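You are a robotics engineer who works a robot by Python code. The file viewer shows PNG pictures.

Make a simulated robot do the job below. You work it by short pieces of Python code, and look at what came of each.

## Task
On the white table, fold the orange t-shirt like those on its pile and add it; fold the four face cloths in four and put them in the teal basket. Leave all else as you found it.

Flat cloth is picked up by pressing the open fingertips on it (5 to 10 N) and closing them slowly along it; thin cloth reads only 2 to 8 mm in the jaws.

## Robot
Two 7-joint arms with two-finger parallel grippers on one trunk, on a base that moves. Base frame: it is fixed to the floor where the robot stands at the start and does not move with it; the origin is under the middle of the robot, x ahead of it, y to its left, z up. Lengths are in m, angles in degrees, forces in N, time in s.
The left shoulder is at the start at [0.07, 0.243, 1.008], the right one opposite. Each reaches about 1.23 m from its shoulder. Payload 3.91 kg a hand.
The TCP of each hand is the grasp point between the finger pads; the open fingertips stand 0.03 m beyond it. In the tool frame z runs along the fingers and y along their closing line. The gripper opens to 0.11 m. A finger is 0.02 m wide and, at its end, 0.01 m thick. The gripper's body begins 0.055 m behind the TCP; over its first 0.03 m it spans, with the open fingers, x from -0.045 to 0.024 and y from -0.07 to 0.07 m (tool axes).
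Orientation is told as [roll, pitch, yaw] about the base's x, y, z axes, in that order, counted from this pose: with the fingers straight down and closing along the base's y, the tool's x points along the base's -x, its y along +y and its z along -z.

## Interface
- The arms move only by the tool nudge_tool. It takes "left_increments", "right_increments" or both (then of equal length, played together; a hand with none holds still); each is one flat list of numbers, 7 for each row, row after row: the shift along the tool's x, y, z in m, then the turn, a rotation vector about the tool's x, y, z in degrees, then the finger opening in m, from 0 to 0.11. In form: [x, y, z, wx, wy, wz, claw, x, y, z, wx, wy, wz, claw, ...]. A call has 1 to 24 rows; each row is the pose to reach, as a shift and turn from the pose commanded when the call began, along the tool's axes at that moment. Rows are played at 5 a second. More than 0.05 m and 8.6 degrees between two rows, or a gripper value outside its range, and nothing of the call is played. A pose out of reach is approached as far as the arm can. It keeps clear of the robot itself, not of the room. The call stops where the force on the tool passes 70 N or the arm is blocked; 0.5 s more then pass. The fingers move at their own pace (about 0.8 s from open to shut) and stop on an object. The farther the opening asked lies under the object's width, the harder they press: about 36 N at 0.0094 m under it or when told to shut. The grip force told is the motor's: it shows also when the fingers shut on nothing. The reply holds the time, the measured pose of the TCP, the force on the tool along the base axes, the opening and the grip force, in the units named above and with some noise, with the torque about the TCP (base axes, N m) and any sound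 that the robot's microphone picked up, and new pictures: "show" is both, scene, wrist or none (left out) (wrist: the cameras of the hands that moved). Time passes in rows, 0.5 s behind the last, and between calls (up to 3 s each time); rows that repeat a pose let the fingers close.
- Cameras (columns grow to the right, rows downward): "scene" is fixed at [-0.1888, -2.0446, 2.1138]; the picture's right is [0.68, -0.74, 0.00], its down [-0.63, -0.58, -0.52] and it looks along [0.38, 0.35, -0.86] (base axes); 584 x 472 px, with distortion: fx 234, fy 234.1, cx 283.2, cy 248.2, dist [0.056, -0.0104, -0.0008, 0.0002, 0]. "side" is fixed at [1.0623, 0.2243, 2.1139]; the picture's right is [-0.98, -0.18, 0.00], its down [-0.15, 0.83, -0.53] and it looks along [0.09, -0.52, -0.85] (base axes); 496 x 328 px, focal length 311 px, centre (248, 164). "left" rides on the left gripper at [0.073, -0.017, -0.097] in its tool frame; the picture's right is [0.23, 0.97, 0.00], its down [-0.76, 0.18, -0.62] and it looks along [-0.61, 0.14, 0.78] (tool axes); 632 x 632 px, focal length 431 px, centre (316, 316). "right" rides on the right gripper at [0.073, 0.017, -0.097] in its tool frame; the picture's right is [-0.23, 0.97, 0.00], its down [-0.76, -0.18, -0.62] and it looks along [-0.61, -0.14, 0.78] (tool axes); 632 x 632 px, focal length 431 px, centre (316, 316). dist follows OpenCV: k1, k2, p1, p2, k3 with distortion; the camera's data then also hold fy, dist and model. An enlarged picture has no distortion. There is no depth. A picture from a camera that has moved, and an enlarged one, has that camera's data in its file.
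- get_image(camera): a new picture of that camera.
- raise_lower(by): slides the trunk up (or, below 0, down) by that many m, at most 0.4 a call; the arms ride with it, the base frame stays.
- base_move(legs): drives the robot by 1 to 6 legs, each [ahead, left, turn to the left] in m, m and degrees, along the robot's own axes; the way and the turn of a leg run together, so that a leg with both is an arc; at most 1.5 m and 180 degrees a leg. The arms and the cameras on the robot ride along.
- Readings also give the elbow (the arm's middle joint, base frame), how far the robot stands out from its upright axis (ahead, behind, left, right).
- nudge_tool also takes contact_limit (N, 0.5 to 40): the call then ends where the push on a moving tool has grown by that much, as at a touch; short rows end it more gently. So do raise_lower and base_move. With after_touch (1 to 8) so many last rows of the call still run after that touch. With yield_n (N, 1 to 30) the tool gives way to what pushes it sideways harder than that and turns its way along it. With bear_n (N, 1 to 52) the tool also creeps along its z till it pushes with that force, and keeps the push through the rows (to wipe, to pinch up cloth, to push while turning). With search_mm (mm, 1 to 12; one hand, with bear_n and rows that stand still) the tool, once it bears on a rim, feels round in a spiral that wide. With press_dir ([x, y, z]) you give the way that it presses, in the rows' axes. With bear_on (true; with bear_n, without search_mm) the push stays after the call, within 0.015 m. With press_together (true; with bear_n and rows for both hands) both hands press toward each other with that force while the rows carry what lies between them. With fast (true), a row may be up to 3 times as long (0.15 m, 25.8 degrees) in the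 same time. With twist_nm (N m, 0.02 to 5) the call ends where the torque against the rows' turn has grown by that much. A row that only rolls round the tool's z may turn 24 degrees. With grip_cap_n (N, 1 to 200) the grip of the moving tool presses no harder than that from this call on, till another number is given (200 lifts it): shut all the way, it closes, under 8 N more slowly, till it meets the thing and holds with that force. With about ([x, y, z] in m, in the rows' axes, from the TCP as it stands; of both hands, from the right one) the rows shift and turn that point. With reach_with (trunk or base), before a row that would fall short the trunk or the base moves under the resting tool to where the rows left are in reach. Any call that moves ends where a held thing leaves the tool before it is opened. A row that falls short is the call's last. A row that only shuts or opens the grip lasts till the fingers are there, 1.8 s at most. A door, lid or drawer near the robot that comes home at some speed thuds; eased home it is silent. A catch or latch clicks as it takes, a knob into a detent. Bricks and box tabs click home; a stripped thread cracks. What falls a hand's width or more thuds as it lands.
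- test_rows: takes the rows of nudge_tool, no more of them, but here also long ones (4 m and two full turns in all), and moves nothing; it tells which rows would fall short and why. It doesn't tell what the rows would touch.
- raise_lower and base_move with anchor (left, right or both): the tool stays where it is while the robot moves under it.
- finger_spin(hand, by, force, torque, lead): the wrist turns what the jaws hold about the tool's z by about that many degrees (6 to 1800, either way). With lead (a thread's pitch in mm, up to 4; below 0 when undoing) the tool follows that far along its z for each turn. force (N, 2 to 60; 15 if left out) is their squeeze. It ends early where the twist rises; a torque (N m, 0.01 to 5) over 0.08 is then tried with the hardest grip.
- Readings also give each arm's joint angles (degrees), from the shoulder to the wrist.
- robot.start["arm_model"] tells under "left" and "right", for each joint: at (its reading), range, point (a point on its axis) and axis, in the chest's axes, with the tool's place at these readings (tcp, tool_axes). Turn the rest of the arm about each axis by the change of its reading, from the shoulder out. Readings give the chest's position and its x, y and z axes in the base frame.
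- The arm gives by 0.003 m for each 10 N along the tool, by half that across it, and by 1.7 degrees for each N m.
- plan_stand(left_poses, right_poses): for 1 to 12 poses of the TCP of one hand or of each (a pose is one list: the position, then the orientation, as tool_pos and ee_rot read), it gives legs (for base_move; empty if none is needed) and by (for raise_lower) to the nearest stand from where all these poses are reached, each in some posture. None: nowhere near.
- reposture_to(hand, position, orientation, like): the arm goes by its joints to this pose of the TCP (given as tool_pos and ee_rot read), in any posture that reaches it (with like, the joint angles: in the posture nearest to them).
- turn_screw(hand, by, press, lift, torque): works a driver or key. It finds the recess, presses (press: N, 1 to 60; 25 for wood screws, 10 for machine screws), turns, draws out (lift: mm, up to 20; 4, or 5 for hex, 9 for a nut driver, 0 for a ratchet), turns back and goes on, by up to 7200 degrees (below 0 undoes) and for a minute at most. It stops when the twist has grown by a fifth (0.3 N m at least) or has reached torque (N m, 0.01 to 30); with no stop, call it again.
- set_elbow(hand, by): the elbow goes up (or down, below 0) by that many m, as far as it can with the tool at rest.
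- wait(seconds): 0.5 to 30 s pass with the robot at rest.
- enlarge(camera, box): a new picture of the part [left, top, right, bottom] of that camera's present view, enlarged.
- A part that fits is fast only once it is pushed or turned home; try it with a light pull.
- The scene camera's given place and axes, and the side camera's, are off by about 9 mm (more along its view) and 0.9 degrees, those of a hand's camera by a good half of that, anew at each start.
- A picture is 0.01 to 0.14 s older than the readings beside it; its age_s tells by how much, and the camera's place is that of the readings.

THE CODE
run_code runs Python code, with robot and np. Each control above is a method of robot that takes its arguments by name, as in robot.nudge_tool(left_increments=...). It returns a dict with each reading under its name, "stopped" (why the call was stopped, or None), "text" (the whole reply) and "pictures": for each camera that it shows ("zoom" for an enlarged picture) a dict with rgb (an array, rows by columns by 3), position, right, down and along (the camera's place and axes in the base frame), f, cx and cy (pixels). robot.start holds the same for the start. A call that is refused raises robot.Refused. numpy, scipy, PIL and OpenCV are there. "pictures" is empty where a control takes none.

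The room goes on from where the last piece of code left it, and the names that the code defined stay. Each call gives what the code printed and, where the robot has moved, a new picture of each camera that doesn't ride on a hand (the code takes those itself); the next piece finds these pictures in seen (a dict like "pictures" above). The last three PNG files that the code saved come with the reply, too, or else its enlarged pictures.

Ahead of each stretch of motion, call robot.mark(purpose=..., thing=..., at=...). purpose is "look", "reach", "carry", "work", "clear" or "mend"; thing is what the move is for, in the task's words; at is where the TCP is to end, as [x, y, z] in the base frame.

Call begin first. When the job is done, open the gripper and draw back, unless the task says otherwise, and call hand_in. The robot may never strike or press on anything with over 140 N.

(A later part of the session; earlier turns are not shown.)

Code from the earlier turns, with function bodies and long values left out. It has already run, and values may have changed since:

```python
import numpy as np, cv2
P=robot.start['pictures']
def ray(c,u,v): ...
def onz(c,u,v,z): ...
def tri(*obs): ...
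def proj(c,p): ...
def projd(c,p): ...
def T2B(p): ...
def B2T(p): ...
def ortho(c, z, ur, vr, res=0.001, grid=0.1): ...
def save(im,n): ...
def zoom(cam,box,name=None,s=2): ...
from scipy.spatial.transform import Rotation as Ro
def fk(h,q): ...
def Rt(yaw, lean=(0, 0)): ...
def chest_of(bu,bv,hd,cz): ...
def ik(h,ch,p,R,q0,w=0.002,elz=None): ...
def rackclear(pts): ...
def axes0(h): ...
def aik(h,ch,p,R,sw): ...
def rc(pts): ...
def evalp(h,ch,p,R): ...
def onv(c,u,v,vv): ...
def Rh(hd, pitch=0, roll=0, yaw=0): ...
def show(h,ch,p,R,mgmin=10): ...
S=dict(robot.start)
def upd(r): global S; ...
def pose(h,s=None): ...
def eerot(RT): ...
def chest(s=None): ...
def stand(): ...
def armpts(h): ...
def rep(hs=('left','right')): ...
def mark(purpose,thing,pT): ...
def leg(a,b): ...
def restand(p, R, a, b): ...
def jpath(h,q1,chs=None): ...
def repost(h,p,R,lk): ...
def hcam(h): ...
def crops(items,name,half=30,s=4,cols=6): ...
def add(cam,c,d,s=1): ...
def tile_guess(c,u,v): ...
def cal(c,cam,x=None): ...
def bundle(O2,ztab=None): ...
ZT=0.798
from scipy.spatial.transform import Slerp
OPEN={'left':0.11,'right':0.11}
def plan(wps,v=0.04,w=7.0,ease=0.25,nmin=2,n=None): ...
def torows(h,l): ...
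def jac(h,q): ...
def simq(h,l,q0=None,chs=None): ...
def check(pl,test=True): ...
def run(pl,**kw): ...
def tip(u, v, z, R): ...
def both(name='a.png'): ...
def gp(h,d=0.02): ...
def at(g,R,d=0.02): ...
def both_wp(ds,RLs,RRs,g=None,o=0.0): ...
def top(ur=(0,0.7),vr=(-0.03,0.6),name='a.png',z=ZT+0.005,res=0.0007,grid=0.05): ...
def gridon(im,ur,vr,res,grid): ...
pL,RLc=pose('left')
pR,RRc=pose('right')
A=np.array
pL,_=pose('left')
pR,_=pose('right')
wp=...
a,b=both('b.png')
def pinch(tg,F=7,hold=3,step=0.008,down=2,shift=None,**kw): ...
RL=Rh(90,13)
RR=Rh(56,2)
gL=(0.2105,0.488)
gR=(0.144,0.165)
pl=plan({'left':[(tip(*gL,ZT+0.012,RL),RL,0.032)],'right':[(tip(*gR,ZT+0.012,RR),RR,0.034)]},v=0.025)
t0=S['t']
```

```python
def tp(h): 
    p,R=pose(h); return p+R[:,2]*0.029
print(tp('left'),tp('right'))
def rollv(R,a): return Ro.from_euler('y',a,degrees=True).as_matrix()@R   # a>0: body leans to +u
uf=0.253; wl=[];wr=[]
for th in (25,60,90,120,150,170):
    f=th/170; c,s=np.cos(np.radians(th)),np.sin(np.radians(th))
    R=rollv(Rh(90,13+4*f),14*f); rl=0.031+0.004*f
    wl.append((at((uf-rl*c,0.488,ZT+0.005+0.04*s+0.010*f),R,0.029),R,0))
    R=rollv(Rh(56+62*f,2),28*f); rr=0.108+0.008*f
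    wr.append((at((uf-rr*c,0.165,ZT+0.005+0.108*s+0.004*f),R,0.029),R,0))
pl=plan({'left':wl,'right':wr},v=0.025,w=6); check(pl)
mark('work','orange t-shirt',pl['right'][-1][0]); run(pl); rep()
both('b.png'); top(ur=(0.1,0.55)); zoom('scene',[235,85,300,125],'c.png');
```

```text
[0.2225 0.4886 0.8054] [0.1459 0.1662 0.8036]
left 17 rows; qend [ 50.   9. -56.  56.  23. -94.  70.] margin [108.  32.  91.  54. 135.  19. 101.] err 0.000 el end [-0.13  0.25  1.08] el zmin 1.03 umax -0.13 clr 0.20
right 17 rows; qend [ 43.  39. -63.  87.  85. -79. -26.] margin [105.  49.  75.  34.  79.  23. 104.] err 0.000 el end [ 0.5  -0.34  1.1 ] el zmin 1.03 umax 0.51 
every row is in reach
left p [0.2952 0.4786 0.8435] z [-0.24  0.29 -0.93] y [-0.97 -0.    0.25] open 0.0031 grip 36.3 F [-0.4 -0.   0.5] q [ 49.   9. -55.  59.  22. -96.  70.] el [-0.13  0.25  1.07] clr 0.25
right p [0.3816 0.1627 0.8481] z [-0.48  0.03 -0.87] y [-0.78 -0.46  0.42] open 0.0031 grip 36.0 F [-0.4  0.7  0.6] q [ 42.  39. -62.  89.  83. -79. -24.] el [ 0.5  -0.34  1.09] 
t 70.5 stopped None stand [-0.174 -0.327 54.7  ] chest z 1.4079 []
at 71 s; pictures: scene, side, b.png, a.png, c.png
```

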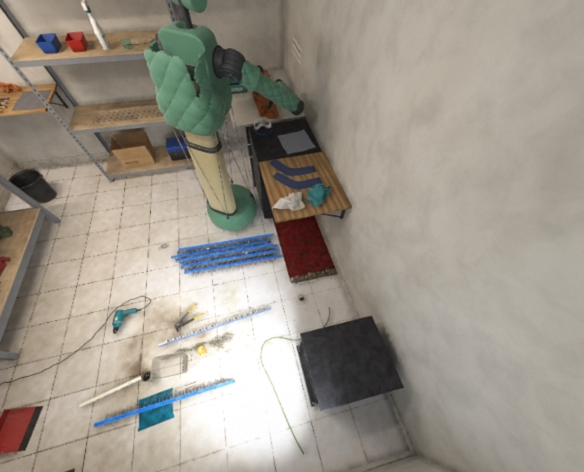

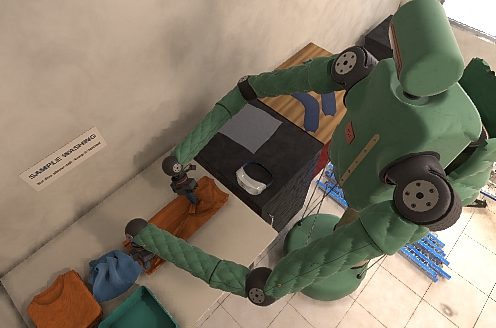

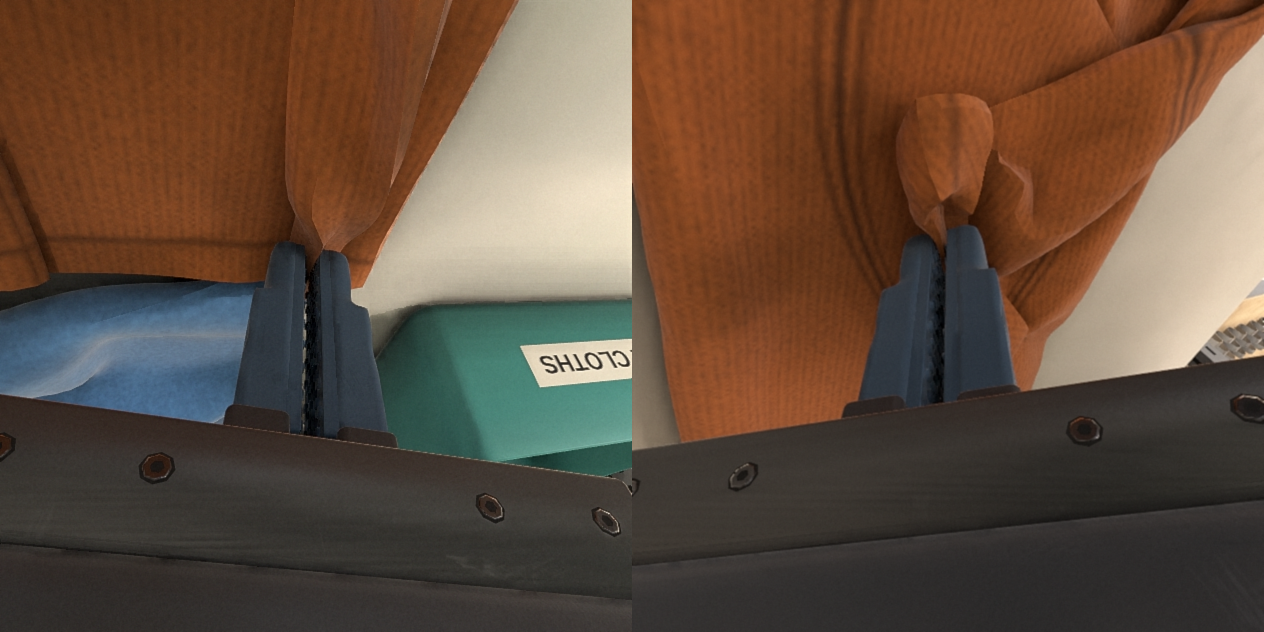

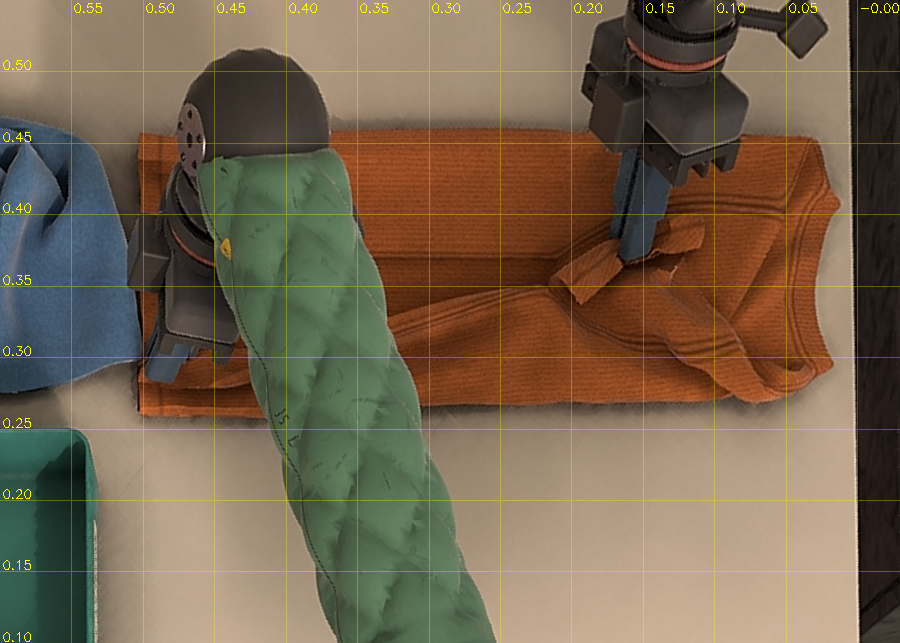

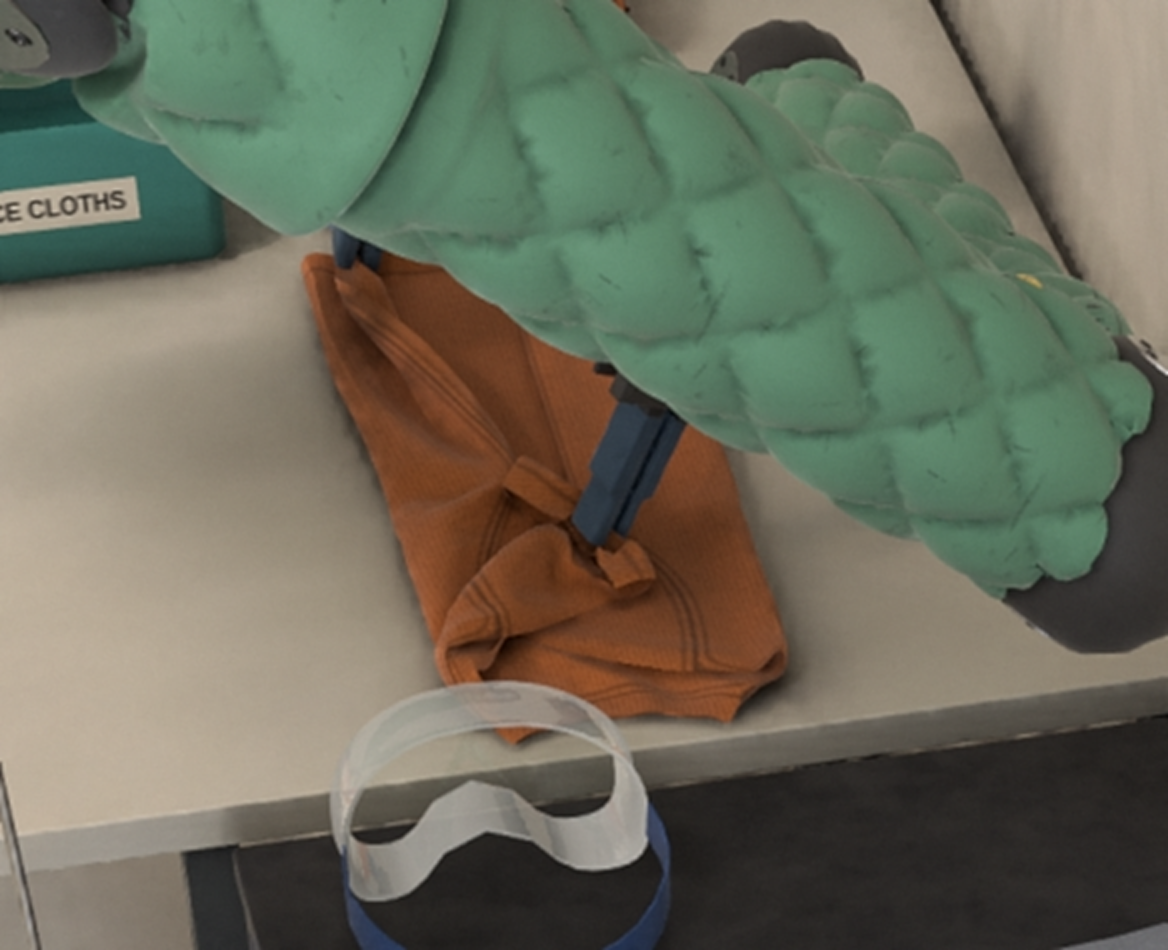

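```python
pL,RLc=pose('left'); pR,RRc=pose('right')
pl={'left':[(pL+A(d),RLc,o) for d,o in [((0.002,0,0.002),0.012),((0.008,0,0.004),0.026),((0.014,0,0.005),0.03),((0.024,0,0.006),0.03),((0.036,0,0.010),0.03),((0.048,-0.002,0.02),0.03)]],
    'right':[(pR+A(d),RRc,o) for d,o in [((0.002,0,0.002),0.012),((0.008,0.002,0.006),0.026),((0.014,0.004,0.008),0.03),((0.026,0.008,0.010),0.03),((0.040,0.012,0.014),0.03),((0.054,0.016,0.026),0.03)]]}
mark('clear','orange t-shirt',pl['left'][-1][0]); run(pl)
pL,_=pose('left'); pR,_=pose('right')
RL=Rh(90,14,-14); RR=Rh(90,14,14)
wp={'left':[(pL+A([-0.01,-0.01,0.05]),Rh(90,15,0),0.036),(tip(0.25,0.44,ZT+0.12,RL),RL,0.04)],
    'right':[(pR+A([0.02,0.03,0.06]),Rh(105,8,22),0.036),(tip(0.47,0.36,ZT+0.13,RR),RR,0.04)]}
pl=plan(wp,v=0.04); check(pl)
mark('reach','orange t-shirt',pl['right'][-1][0]); run(pl); rep()
a,b=both('b.png'); top(ur=(0.1,0.55)); zoom('scene',[235,85,300,125],'c.png');
```

```text
left 8 rows; qend [ 38.  21. -43.  90.  31. -88.  73.] margin [104.  28.  93.  50. 133.  21.  99.] err 0.000 el end [-0.27  0.25  1.02] el zmin 1.02 umax -0.08 clr 0.21
right 8 rows; qend [ 57.  27. -61.  70.  73. -77.  -4.] margin [112.  50.  86.  60.  78.  29. 146.] err 0.000 el end [ 0.49 -0.19  1.15] el zmin 1.12 umax 0.52 
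every row is in reach
left p [0.2424 0.4329 0.9472] z [ 0.24  0.24 -0.94] y [-0.97  0.06 -0.24] open 0.0394 grip 0.0 F [-0.4  0.4  0. ] q [ 39.  22. -44.  92.  31. -88.  75.] el [-0.28  0.25  1.03] clr 0.20
right p [0.4764 0.3537 0.9574] z [-0.25  0.23 -0.94] y [-0.97 -0.06  0.24] open 0.0391 grip 0.1 F [-0.   0.6  0.2] q [ 57.  28. -60.  72.  73. -78.  -3.] el [ 0.49 -0.19  1.15] 
t 74.8 stopped None stand [-0.174 -0.327 54.7  ] chest z 1.408 []
at 75 s; pictures: scene, side, b.png, a.png, c.png
```

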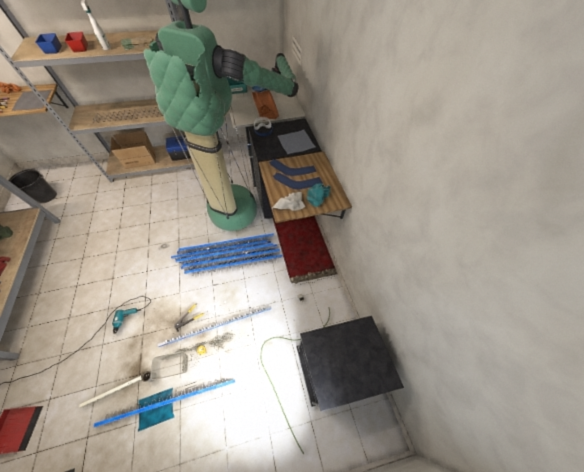

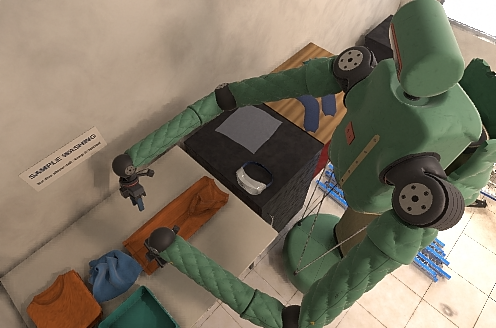

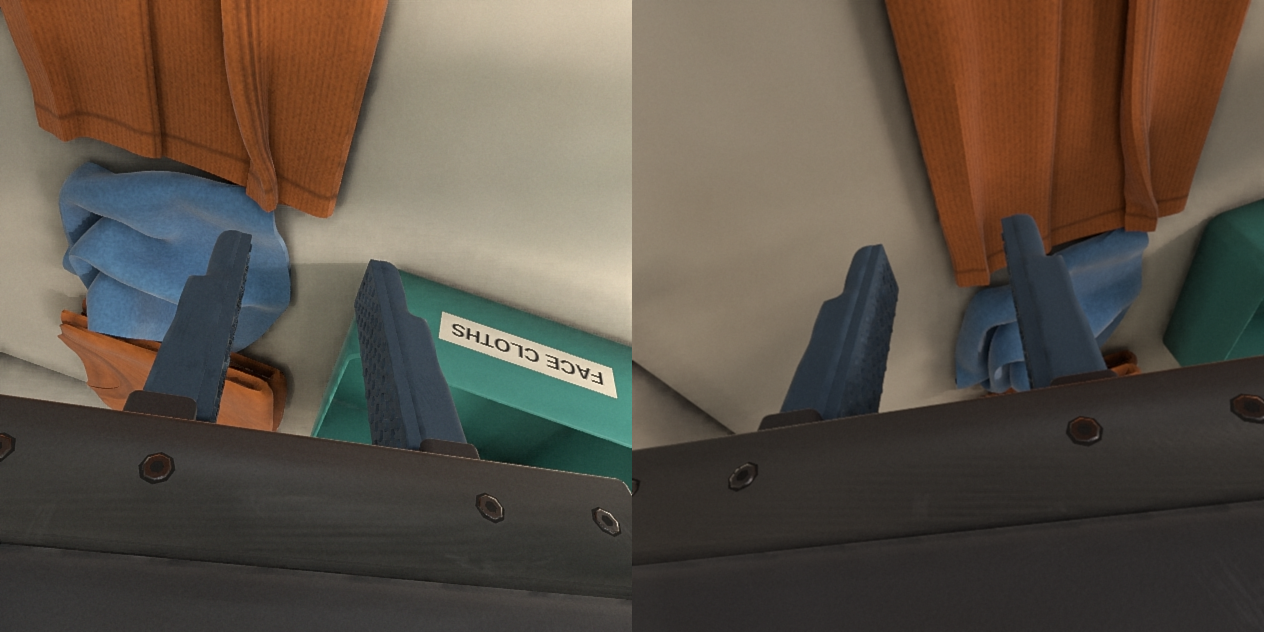

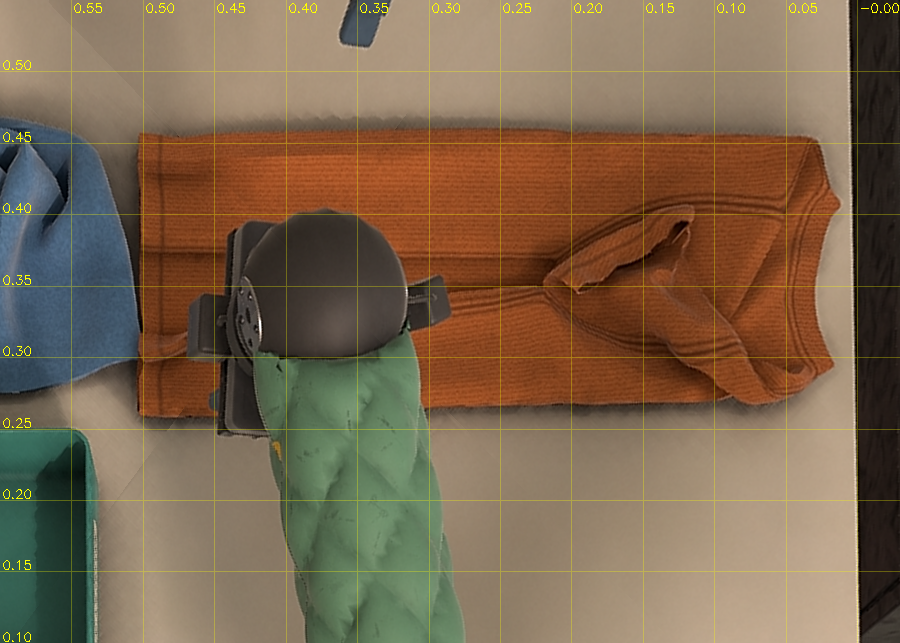

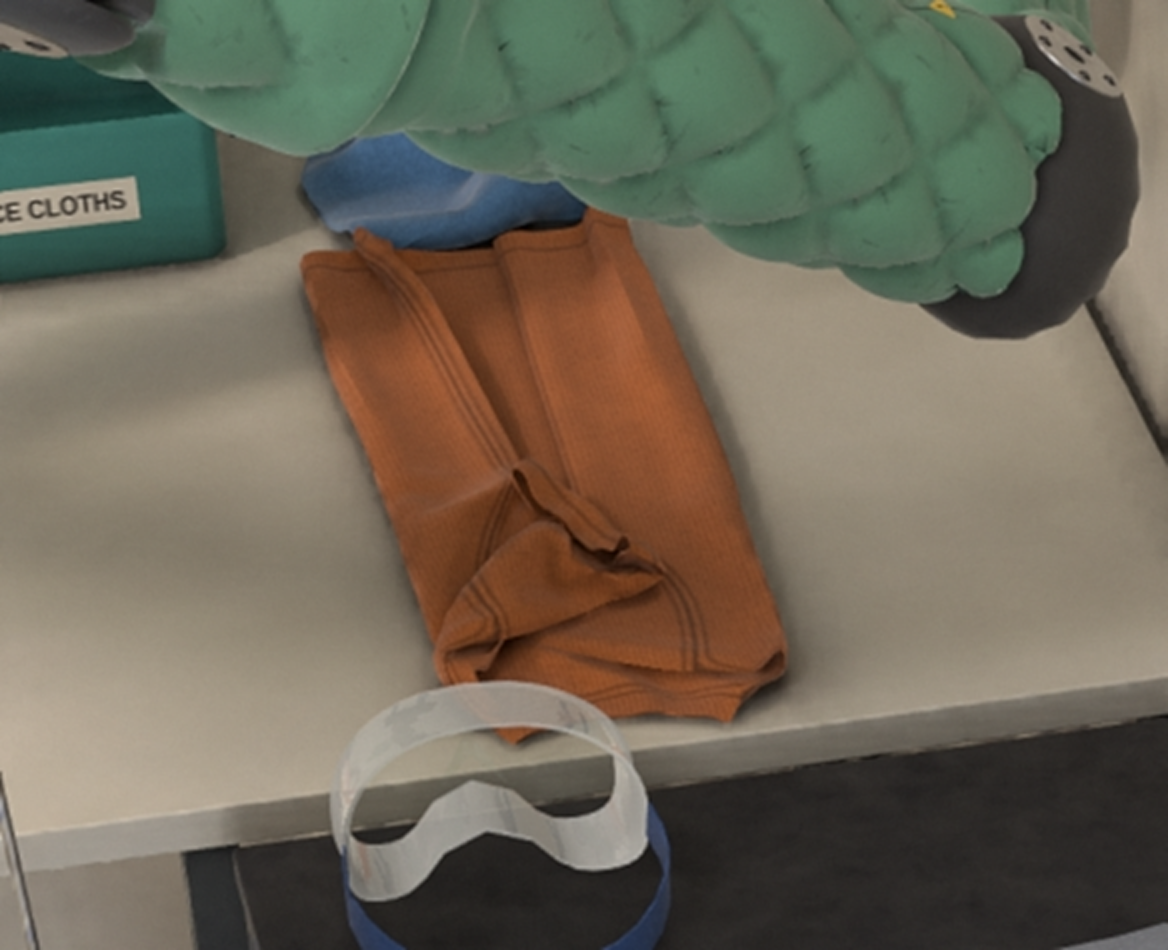

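```python
za=cal(zoom('side',[168,172,238,222],'a.png'),'side'); zb=cal(zoom('scene',[250,98,284,122],'b.png'),'scene')
zc=robot.enlarge(camera='right',box=[250,0,632,330])['pictures']['zoom']; save(zc['rgb'],'c.png')
```

```text
at 75 s; pictures: a.png, b.png, c.png
```

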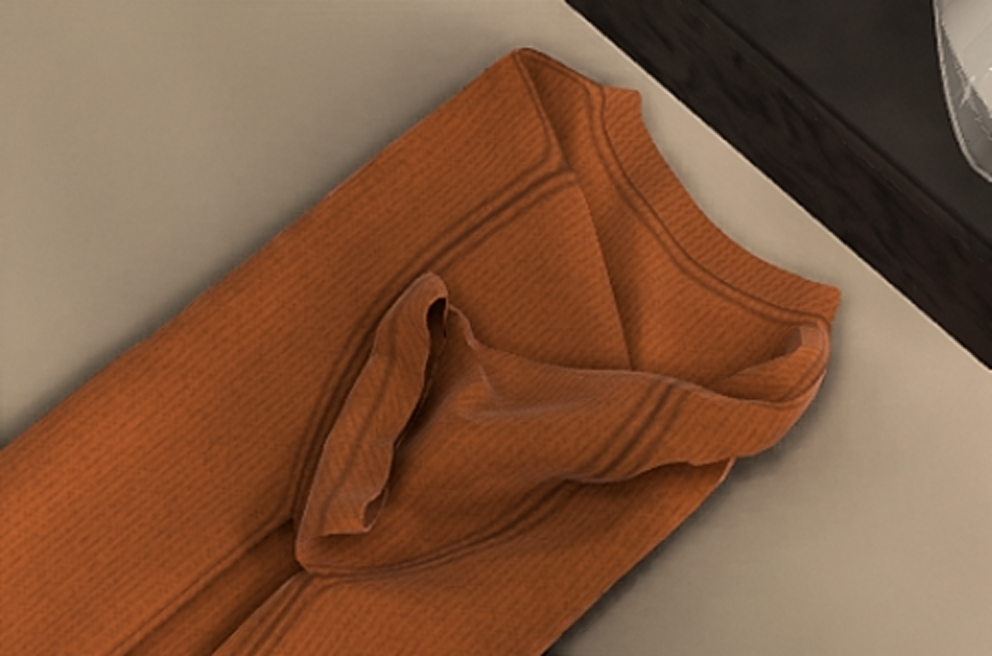

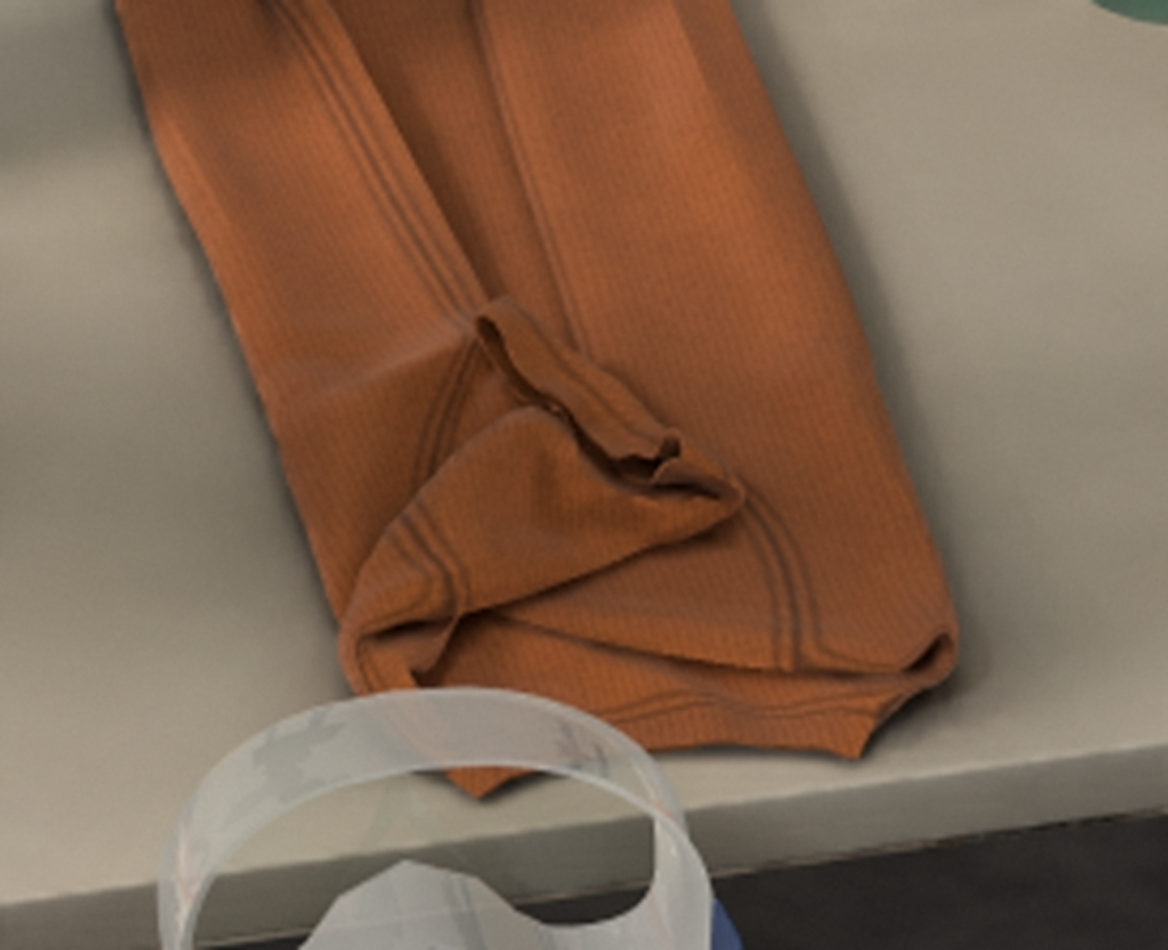

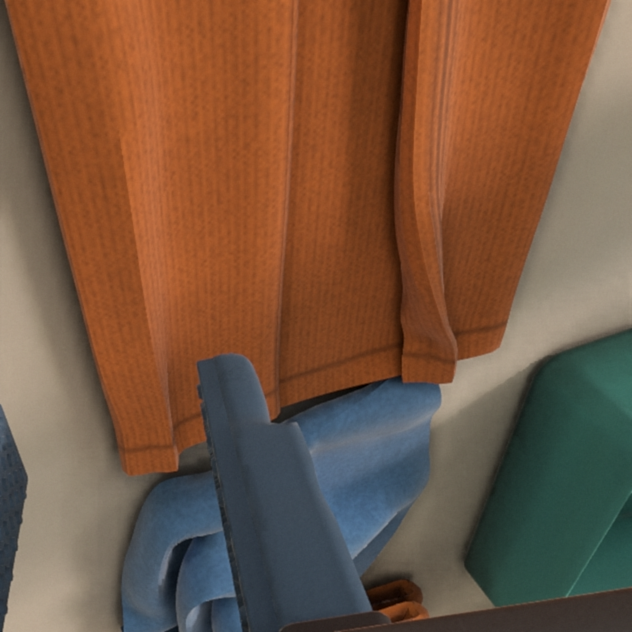

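```python
for nm,(a1,b1),(a2,b2) in [('curl corner',(365,532),(478,320)),('curl tip',(443,298),(680,440)),('seam on ridge',(625,440),(410,510)),('seam edge',(672,380),(462,612)),('seam edge2',(578,178),(795,670)),('shoulder2',(822,325),(360,636)),('shoulder1',(520,50),(945,635)),('pit',(305,568),(478,335))]:
    p,e=tri((za,a1/2,b1/2),(zb,a2/2,b2/2)); print(nm,B2T(p).round(3),e)
zc=cal(zc,'right')
for nm,(a1,b1),(a2,b2) in [('hem curl',(452,380),(274,210)),('hem near',(500,348),(332,217)),('hem far',(127,472),(40,127)),('flap edge',(279,400),(160,158)),('crease',(178,470),(68,141))]:
    p,e=tri((zc,a1,b1),(a,a2,b2)); print(nm,B2T(p).round(3),e)
```

```text
curl corner [0.329 0.203 0.839] [0.0001, 0.0001]
curl tip [0.378 0.127 0.838] [0.0004, 0.0004]
seam on ridge [0.293 0.117 0.832] [0.0012, 0.0012]
seam edge [0.303 0.087 0.818] [0.0022, 0.0022]
seam edge2 [0.396 0.053 0.806] [0.0006, 0.0006]
shoulder2 [0.269 0.042 0.841] [0.0051, 0.0051]
shoulder1 [0.441 0.036 0.822] [0.0017, 0.0017]
pit [0.336 0.224 0.825] [0.004, 0.004]
hem curl [0.291 0.502 0.823] [0.0003, 0.0003]
hem near [0.257 0.503 0.81 ] [0.0009, 0.0009]
hem far [0.45  0.502 0.815] [0.0012, 0.0012]
flap edge [0.371 0.498 0.808] [0.0034, 0.0034]
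crease [0.427 0.503 0.821] [0.0005, 0.0005]
at 75 s; pictures: none, as the robot has not moved
```

```python
def T(u,v,z,R,o): return (tip(u,v,z,R),R,o)
RL=Rh(15,10); RR=Rh(90,0,8)
wp={'left':[T(0.26,0.43,0.88,Rh(50,12),0.07),T(0.272,0.425,0.83,RL,0.085),T(0.277,0.425,0.815,RL,0.085)],
    'right':[T(0.38,0.24,0.90,RR,0.03),T(0.30,0.175,0.85,RR,0.022),T(0.296,0.168,0.818,RR,0.022)]}
pl=plan(wp,v=0.04); check(pl)
mark('reach','orange t-shirt',pl['right'][-1][0]); run(pl)
wp={'left':[T(0.31,0.425,0.814,RL,0.085),T(0.355,0.425,0.814,RL,0.085),T(0.365,0.425,0.83,RL,0.085),T(0.33,0.43,0.88,RL,0.085)],
    'right':[T(0.308,0.125,0.817,RR,0.022),T(0.328,0.075,0.816,RR,0.022),T(0.335,0.06,0.832,RR,0.022),T(0.315,0.085,0.88,Rh(70,2,4),0.035)]}
pl=plan(wp,v=0.016); check(pl,False)
mark('work','orange t-shirt',pl['right'][-1][0]); run(pl); rep()
a,b=both('b.png'); top(ur=(0.1,0.55)); zoom('scene',[245,88,290,122],'c.png');
```

```text
left 15 rows; qend [ 47.  22. -61.  75.  49. -78.   4.] margin [105.  45.  86.  54. 114.  28.  99.] err 0.000 el end [-0.24  0.29  1.07] el zmin 1.03 umax -0.24 clr 0.17
right 15 rows; qend [ 45.  35. -71.  99.  61. -83.  22.] margin [111.  51.  76.  44.  91.  27. 150.] err 0.000 el end [ 0.49 -0.3   1.09] el zmin 1.09 umax 0.51 
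every row is in reach
left 15 rows; qend [ 52.  17. -59.  71.  50. -83.   4.] margin [113.  35.  86.  60. 114.  32. 168.] err 0.000 el end [-0.19  0.29  1.1 ] el zmin 1.07 umax -0.15 clr 0.18
right 15 rows; qend [ 42.  45. -67. 114.  56. -86.  46.] margin [107.  59.  76.  30. 102.  29. 126.] err 0.000 el end [ 0.52 -0.39  1.12] el zmin 1.09 umax 0.52 
left p [0.3247 0.4295 0.9104] z [ 0.17  0.04 -0.98] y [-0.26  0.97 -0.  ] open 0.0834 grip 0.0 F [-0.1  0.4 -0.2] q [ 52.  18. -59.  73.  50. -83.   4.] el [-0.2  0.3  1.1] clr 0.18
right p [0.3168 0.0832 0.9093] z [-0.05  0.06 -1.  ] y [-0.94  0.34  0.07] open 0.0338 grip 0.0 F [-0.1  0.4 -0.2] q [ 42.  46. -67. 115.  56. -86.  47.] el [ 0.52 -0.39  1.12] 
t 82.6 stopped None stand [-0.174 -0.327 54.7  ] chest z 1.4083 []
at 83 s; pictures: scene, side, b.png, a.png, c.png
```

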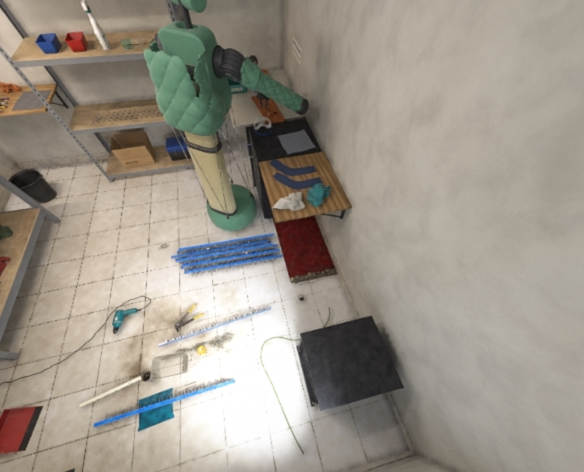

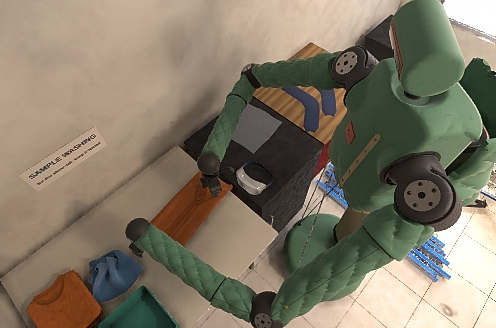

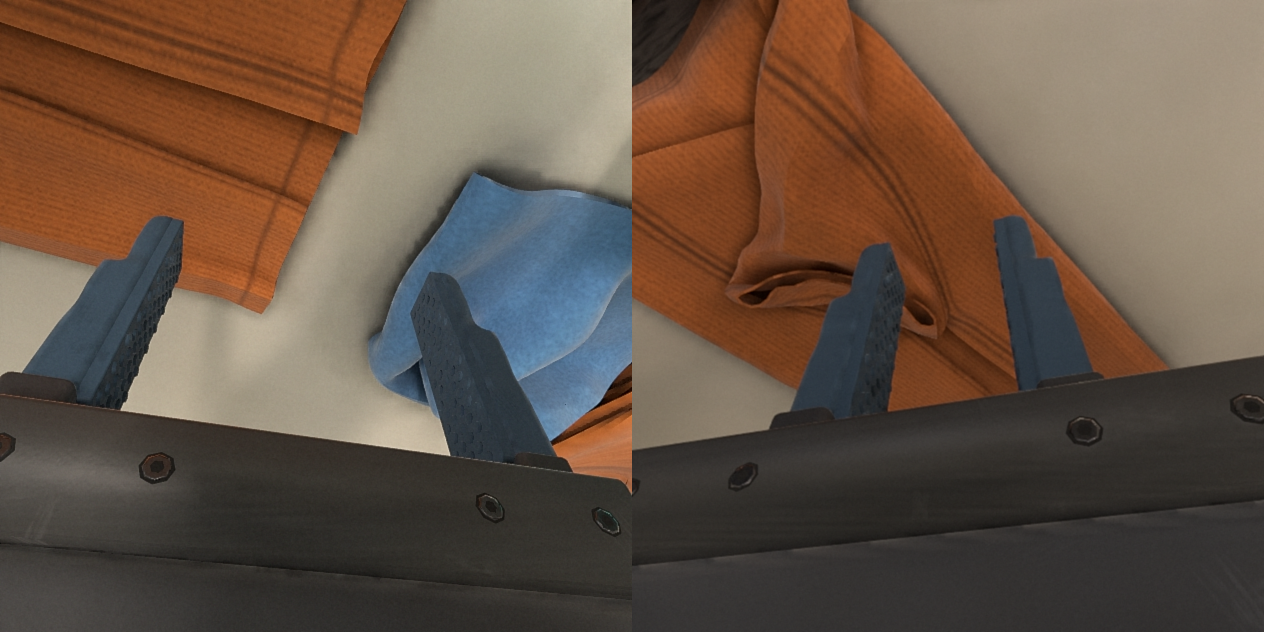

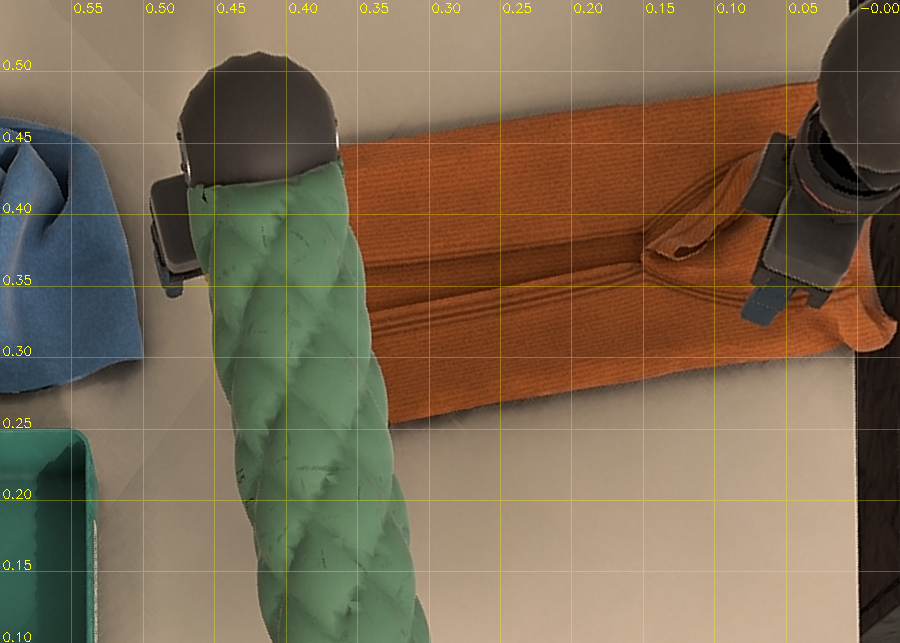

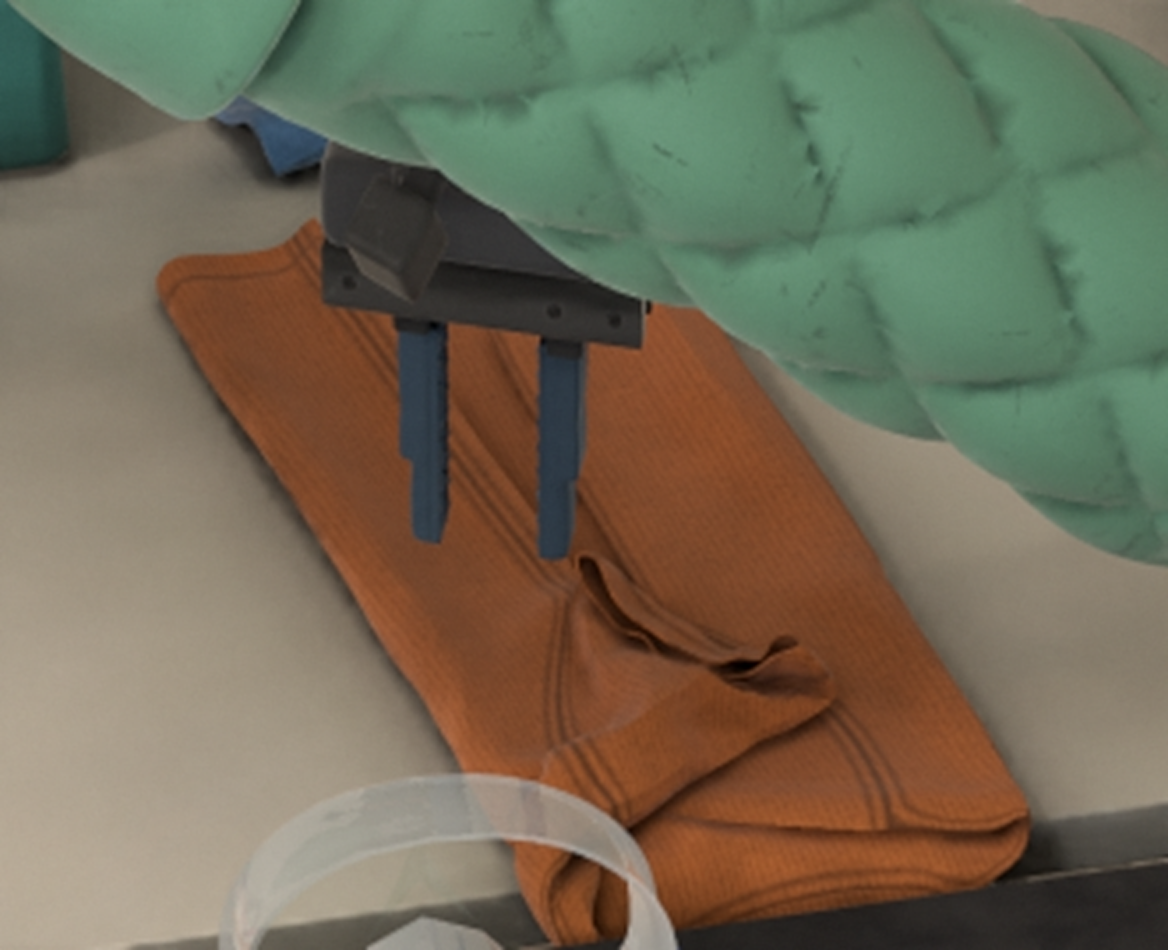

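```python
zb=cal(zoom('scene',[245,88,290,122]),'scene')
for nm,(a1,b1),(a2,b2) in [('hook tip end',(103,290),(790,637)),('hook pit end',(303,335),(582,556)),('seam edge',(132,62),(625,822))]:
    p,e=tri((b,a1,b1),(zb,a2/2,b2/2)); print(nm,B2T(p).round(3),e)
save(np.hstack([ortho(b,0.822,(0.26,0.5),(-0.02,0.22),0.0004,0.02),ortho(a,0.81,(0.22,0.46),(0.28,0.52),0.0004,0.02)]),'a.png')
zoom('side',[195,150,285,210],'b.png');
```

```text
hook tip end [0.416 0.066 0.841] [0.0006, 0.0006]
hook pit end [0.357 0.145 0.837] [0.0023, 0.0023]
seam edge [0.344 0.009 0.816] [0.0003, 0.0003]
at 83 s; pictures: a.png, b.png
```

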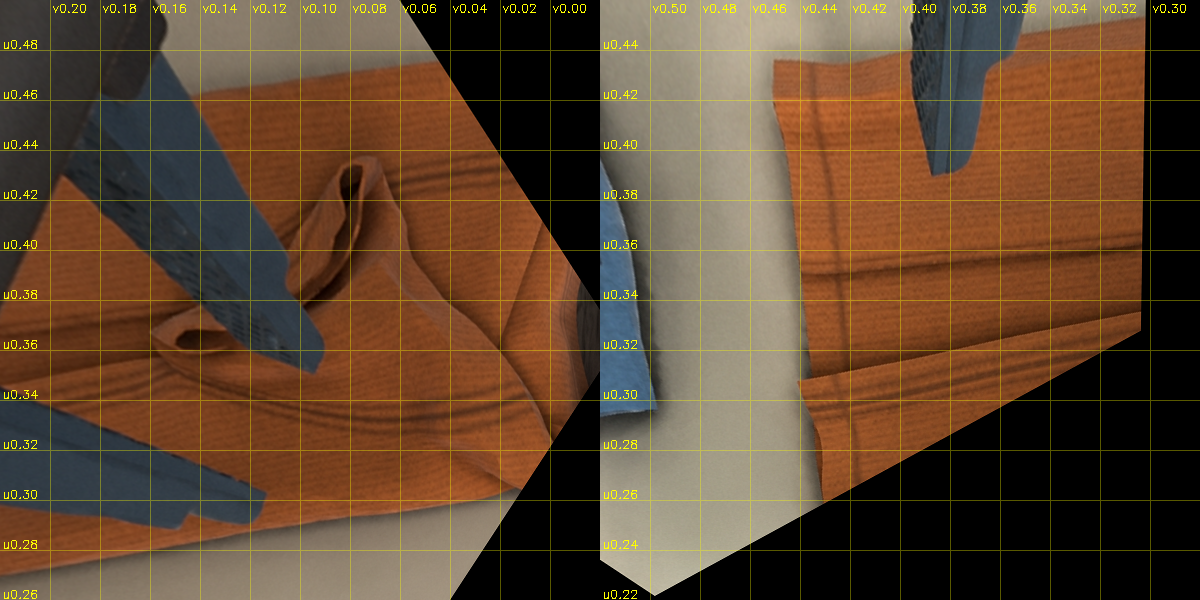

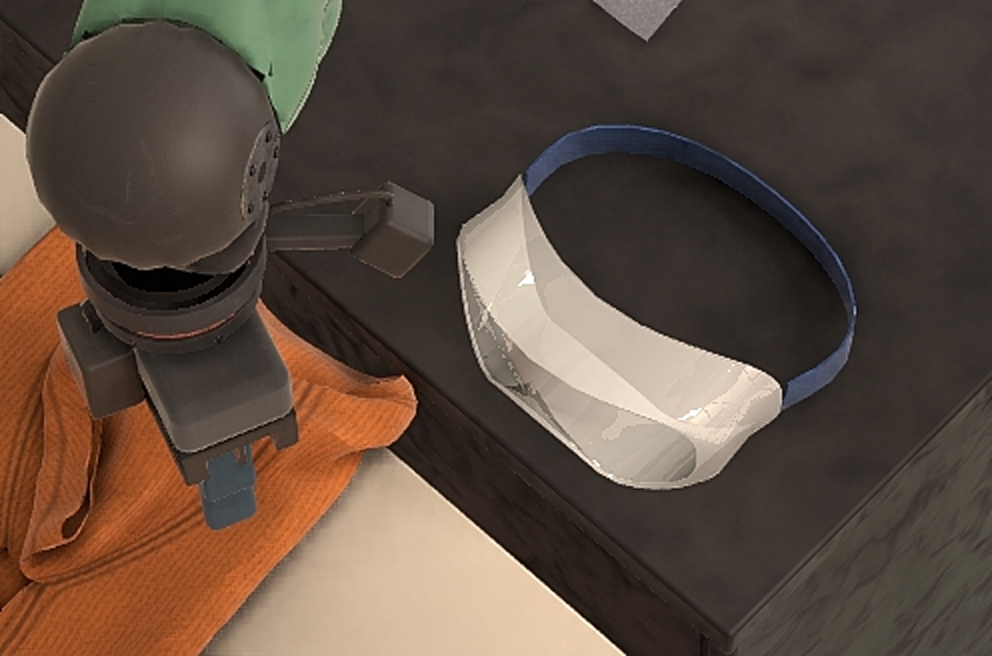

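```python
RL=Rh(8,10); RR=Rh(37,0,0)
wp={'left':[T(0.30,0.32,0.86,RL,0.09),T(0.292,0.285,0.815,RL,0.09)],
    'right':[T(0.352,0.082,0.86,Rh(45,0,0),0.04),T(0.356,0.083,0.835,RR,0.04)]}
pl=plan(wp,v=0.03); check(pl)
mark('reach','orange t-shirt',pl['left'][-1][0]); run(pl)
mark('work','orange t-shirt',tip(0.44,0.145,0.815,RR))
run({'left':[T(0.292,0.285,0.81,RL,0.09)]*4},bear_n=5,bear_on=True); rep(['left'])
pl=plan({'right':[T(0.36,0.086,0.817,RR,0.04),T(0.385,0.104,0.815,RR,0.04),T(0.44,0.145,0.815,RR,0.04),T(0.45,0.152,0.835,RR,0.04),T(0.47,0.17,0.90,Rh(60,0,5),0.035)]},v=0.016)
run(pl); rep()
a,b=both('b.png'); top(ur=(0.1,0.55)); zoom('scene',[245,88,290,122],'c.png');
```

```text
left 8 rows; qend [ 43.  20. -64.  87.  45. -82.   9.] margin [109.  41.  83.  57. 114.  31. 163.] err 0.000 el end [-0.25  0.26  1.04] el zmin 1.04 umax -0.20 clr 0.18
right 8 rows; qend [ 38.  44. -64. 108.  52. -88.  74.] margin [104.  67.  80.  30. 108.  26.  98.] err 0.000 el end [ 0.5  -0.39  1.09] el zmin 1.09 umax 0.52 
every row is in reach
left p [0.2875 0.2845 0.8356] z [ 0.17  0.02 -0.98] y [-0.14  0.99 -0.  ] open 0.0902 grip 0.1 F [-0.6 -0.7  5.9] q [ 43.  21. -64.  87.  45. -81.   9.] el [-0.25  0.26  1.04] clr 0.21
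t 85.9 stopped None stand [-0.174 -0.327 54.7  ] chest z 1.4081 []
left p [0.2877 0.2844 0.8356] z [ 0.17  0.02 -0.98] y [-0.14  0.99 -0.  ] open 0.0902 grip 0.1 F [-0.8  0.7  5.6] q [ 43.  21. -64.  88.  45. -82.  10.] el [-0.25  0.26  1.04] clr 0.21
right p [0.4721 0.1685 0.9293] z [-0.08  0.04 -1.  ] y [-0.86  0.5   0.09] open 0.0369 grip 0.0 F [ 0.2  0.2 -0.3] q [ 48.  42. -61.  95.  64. -87.  39.] el [ 0.53 -0.34  1.14] 
t 89.6 stopped None stand [-0.174 -0.327 54.7  ] chest z 1.4071 []
at 90 s; pictures: scene, side, b.png, a.png, c.png
```

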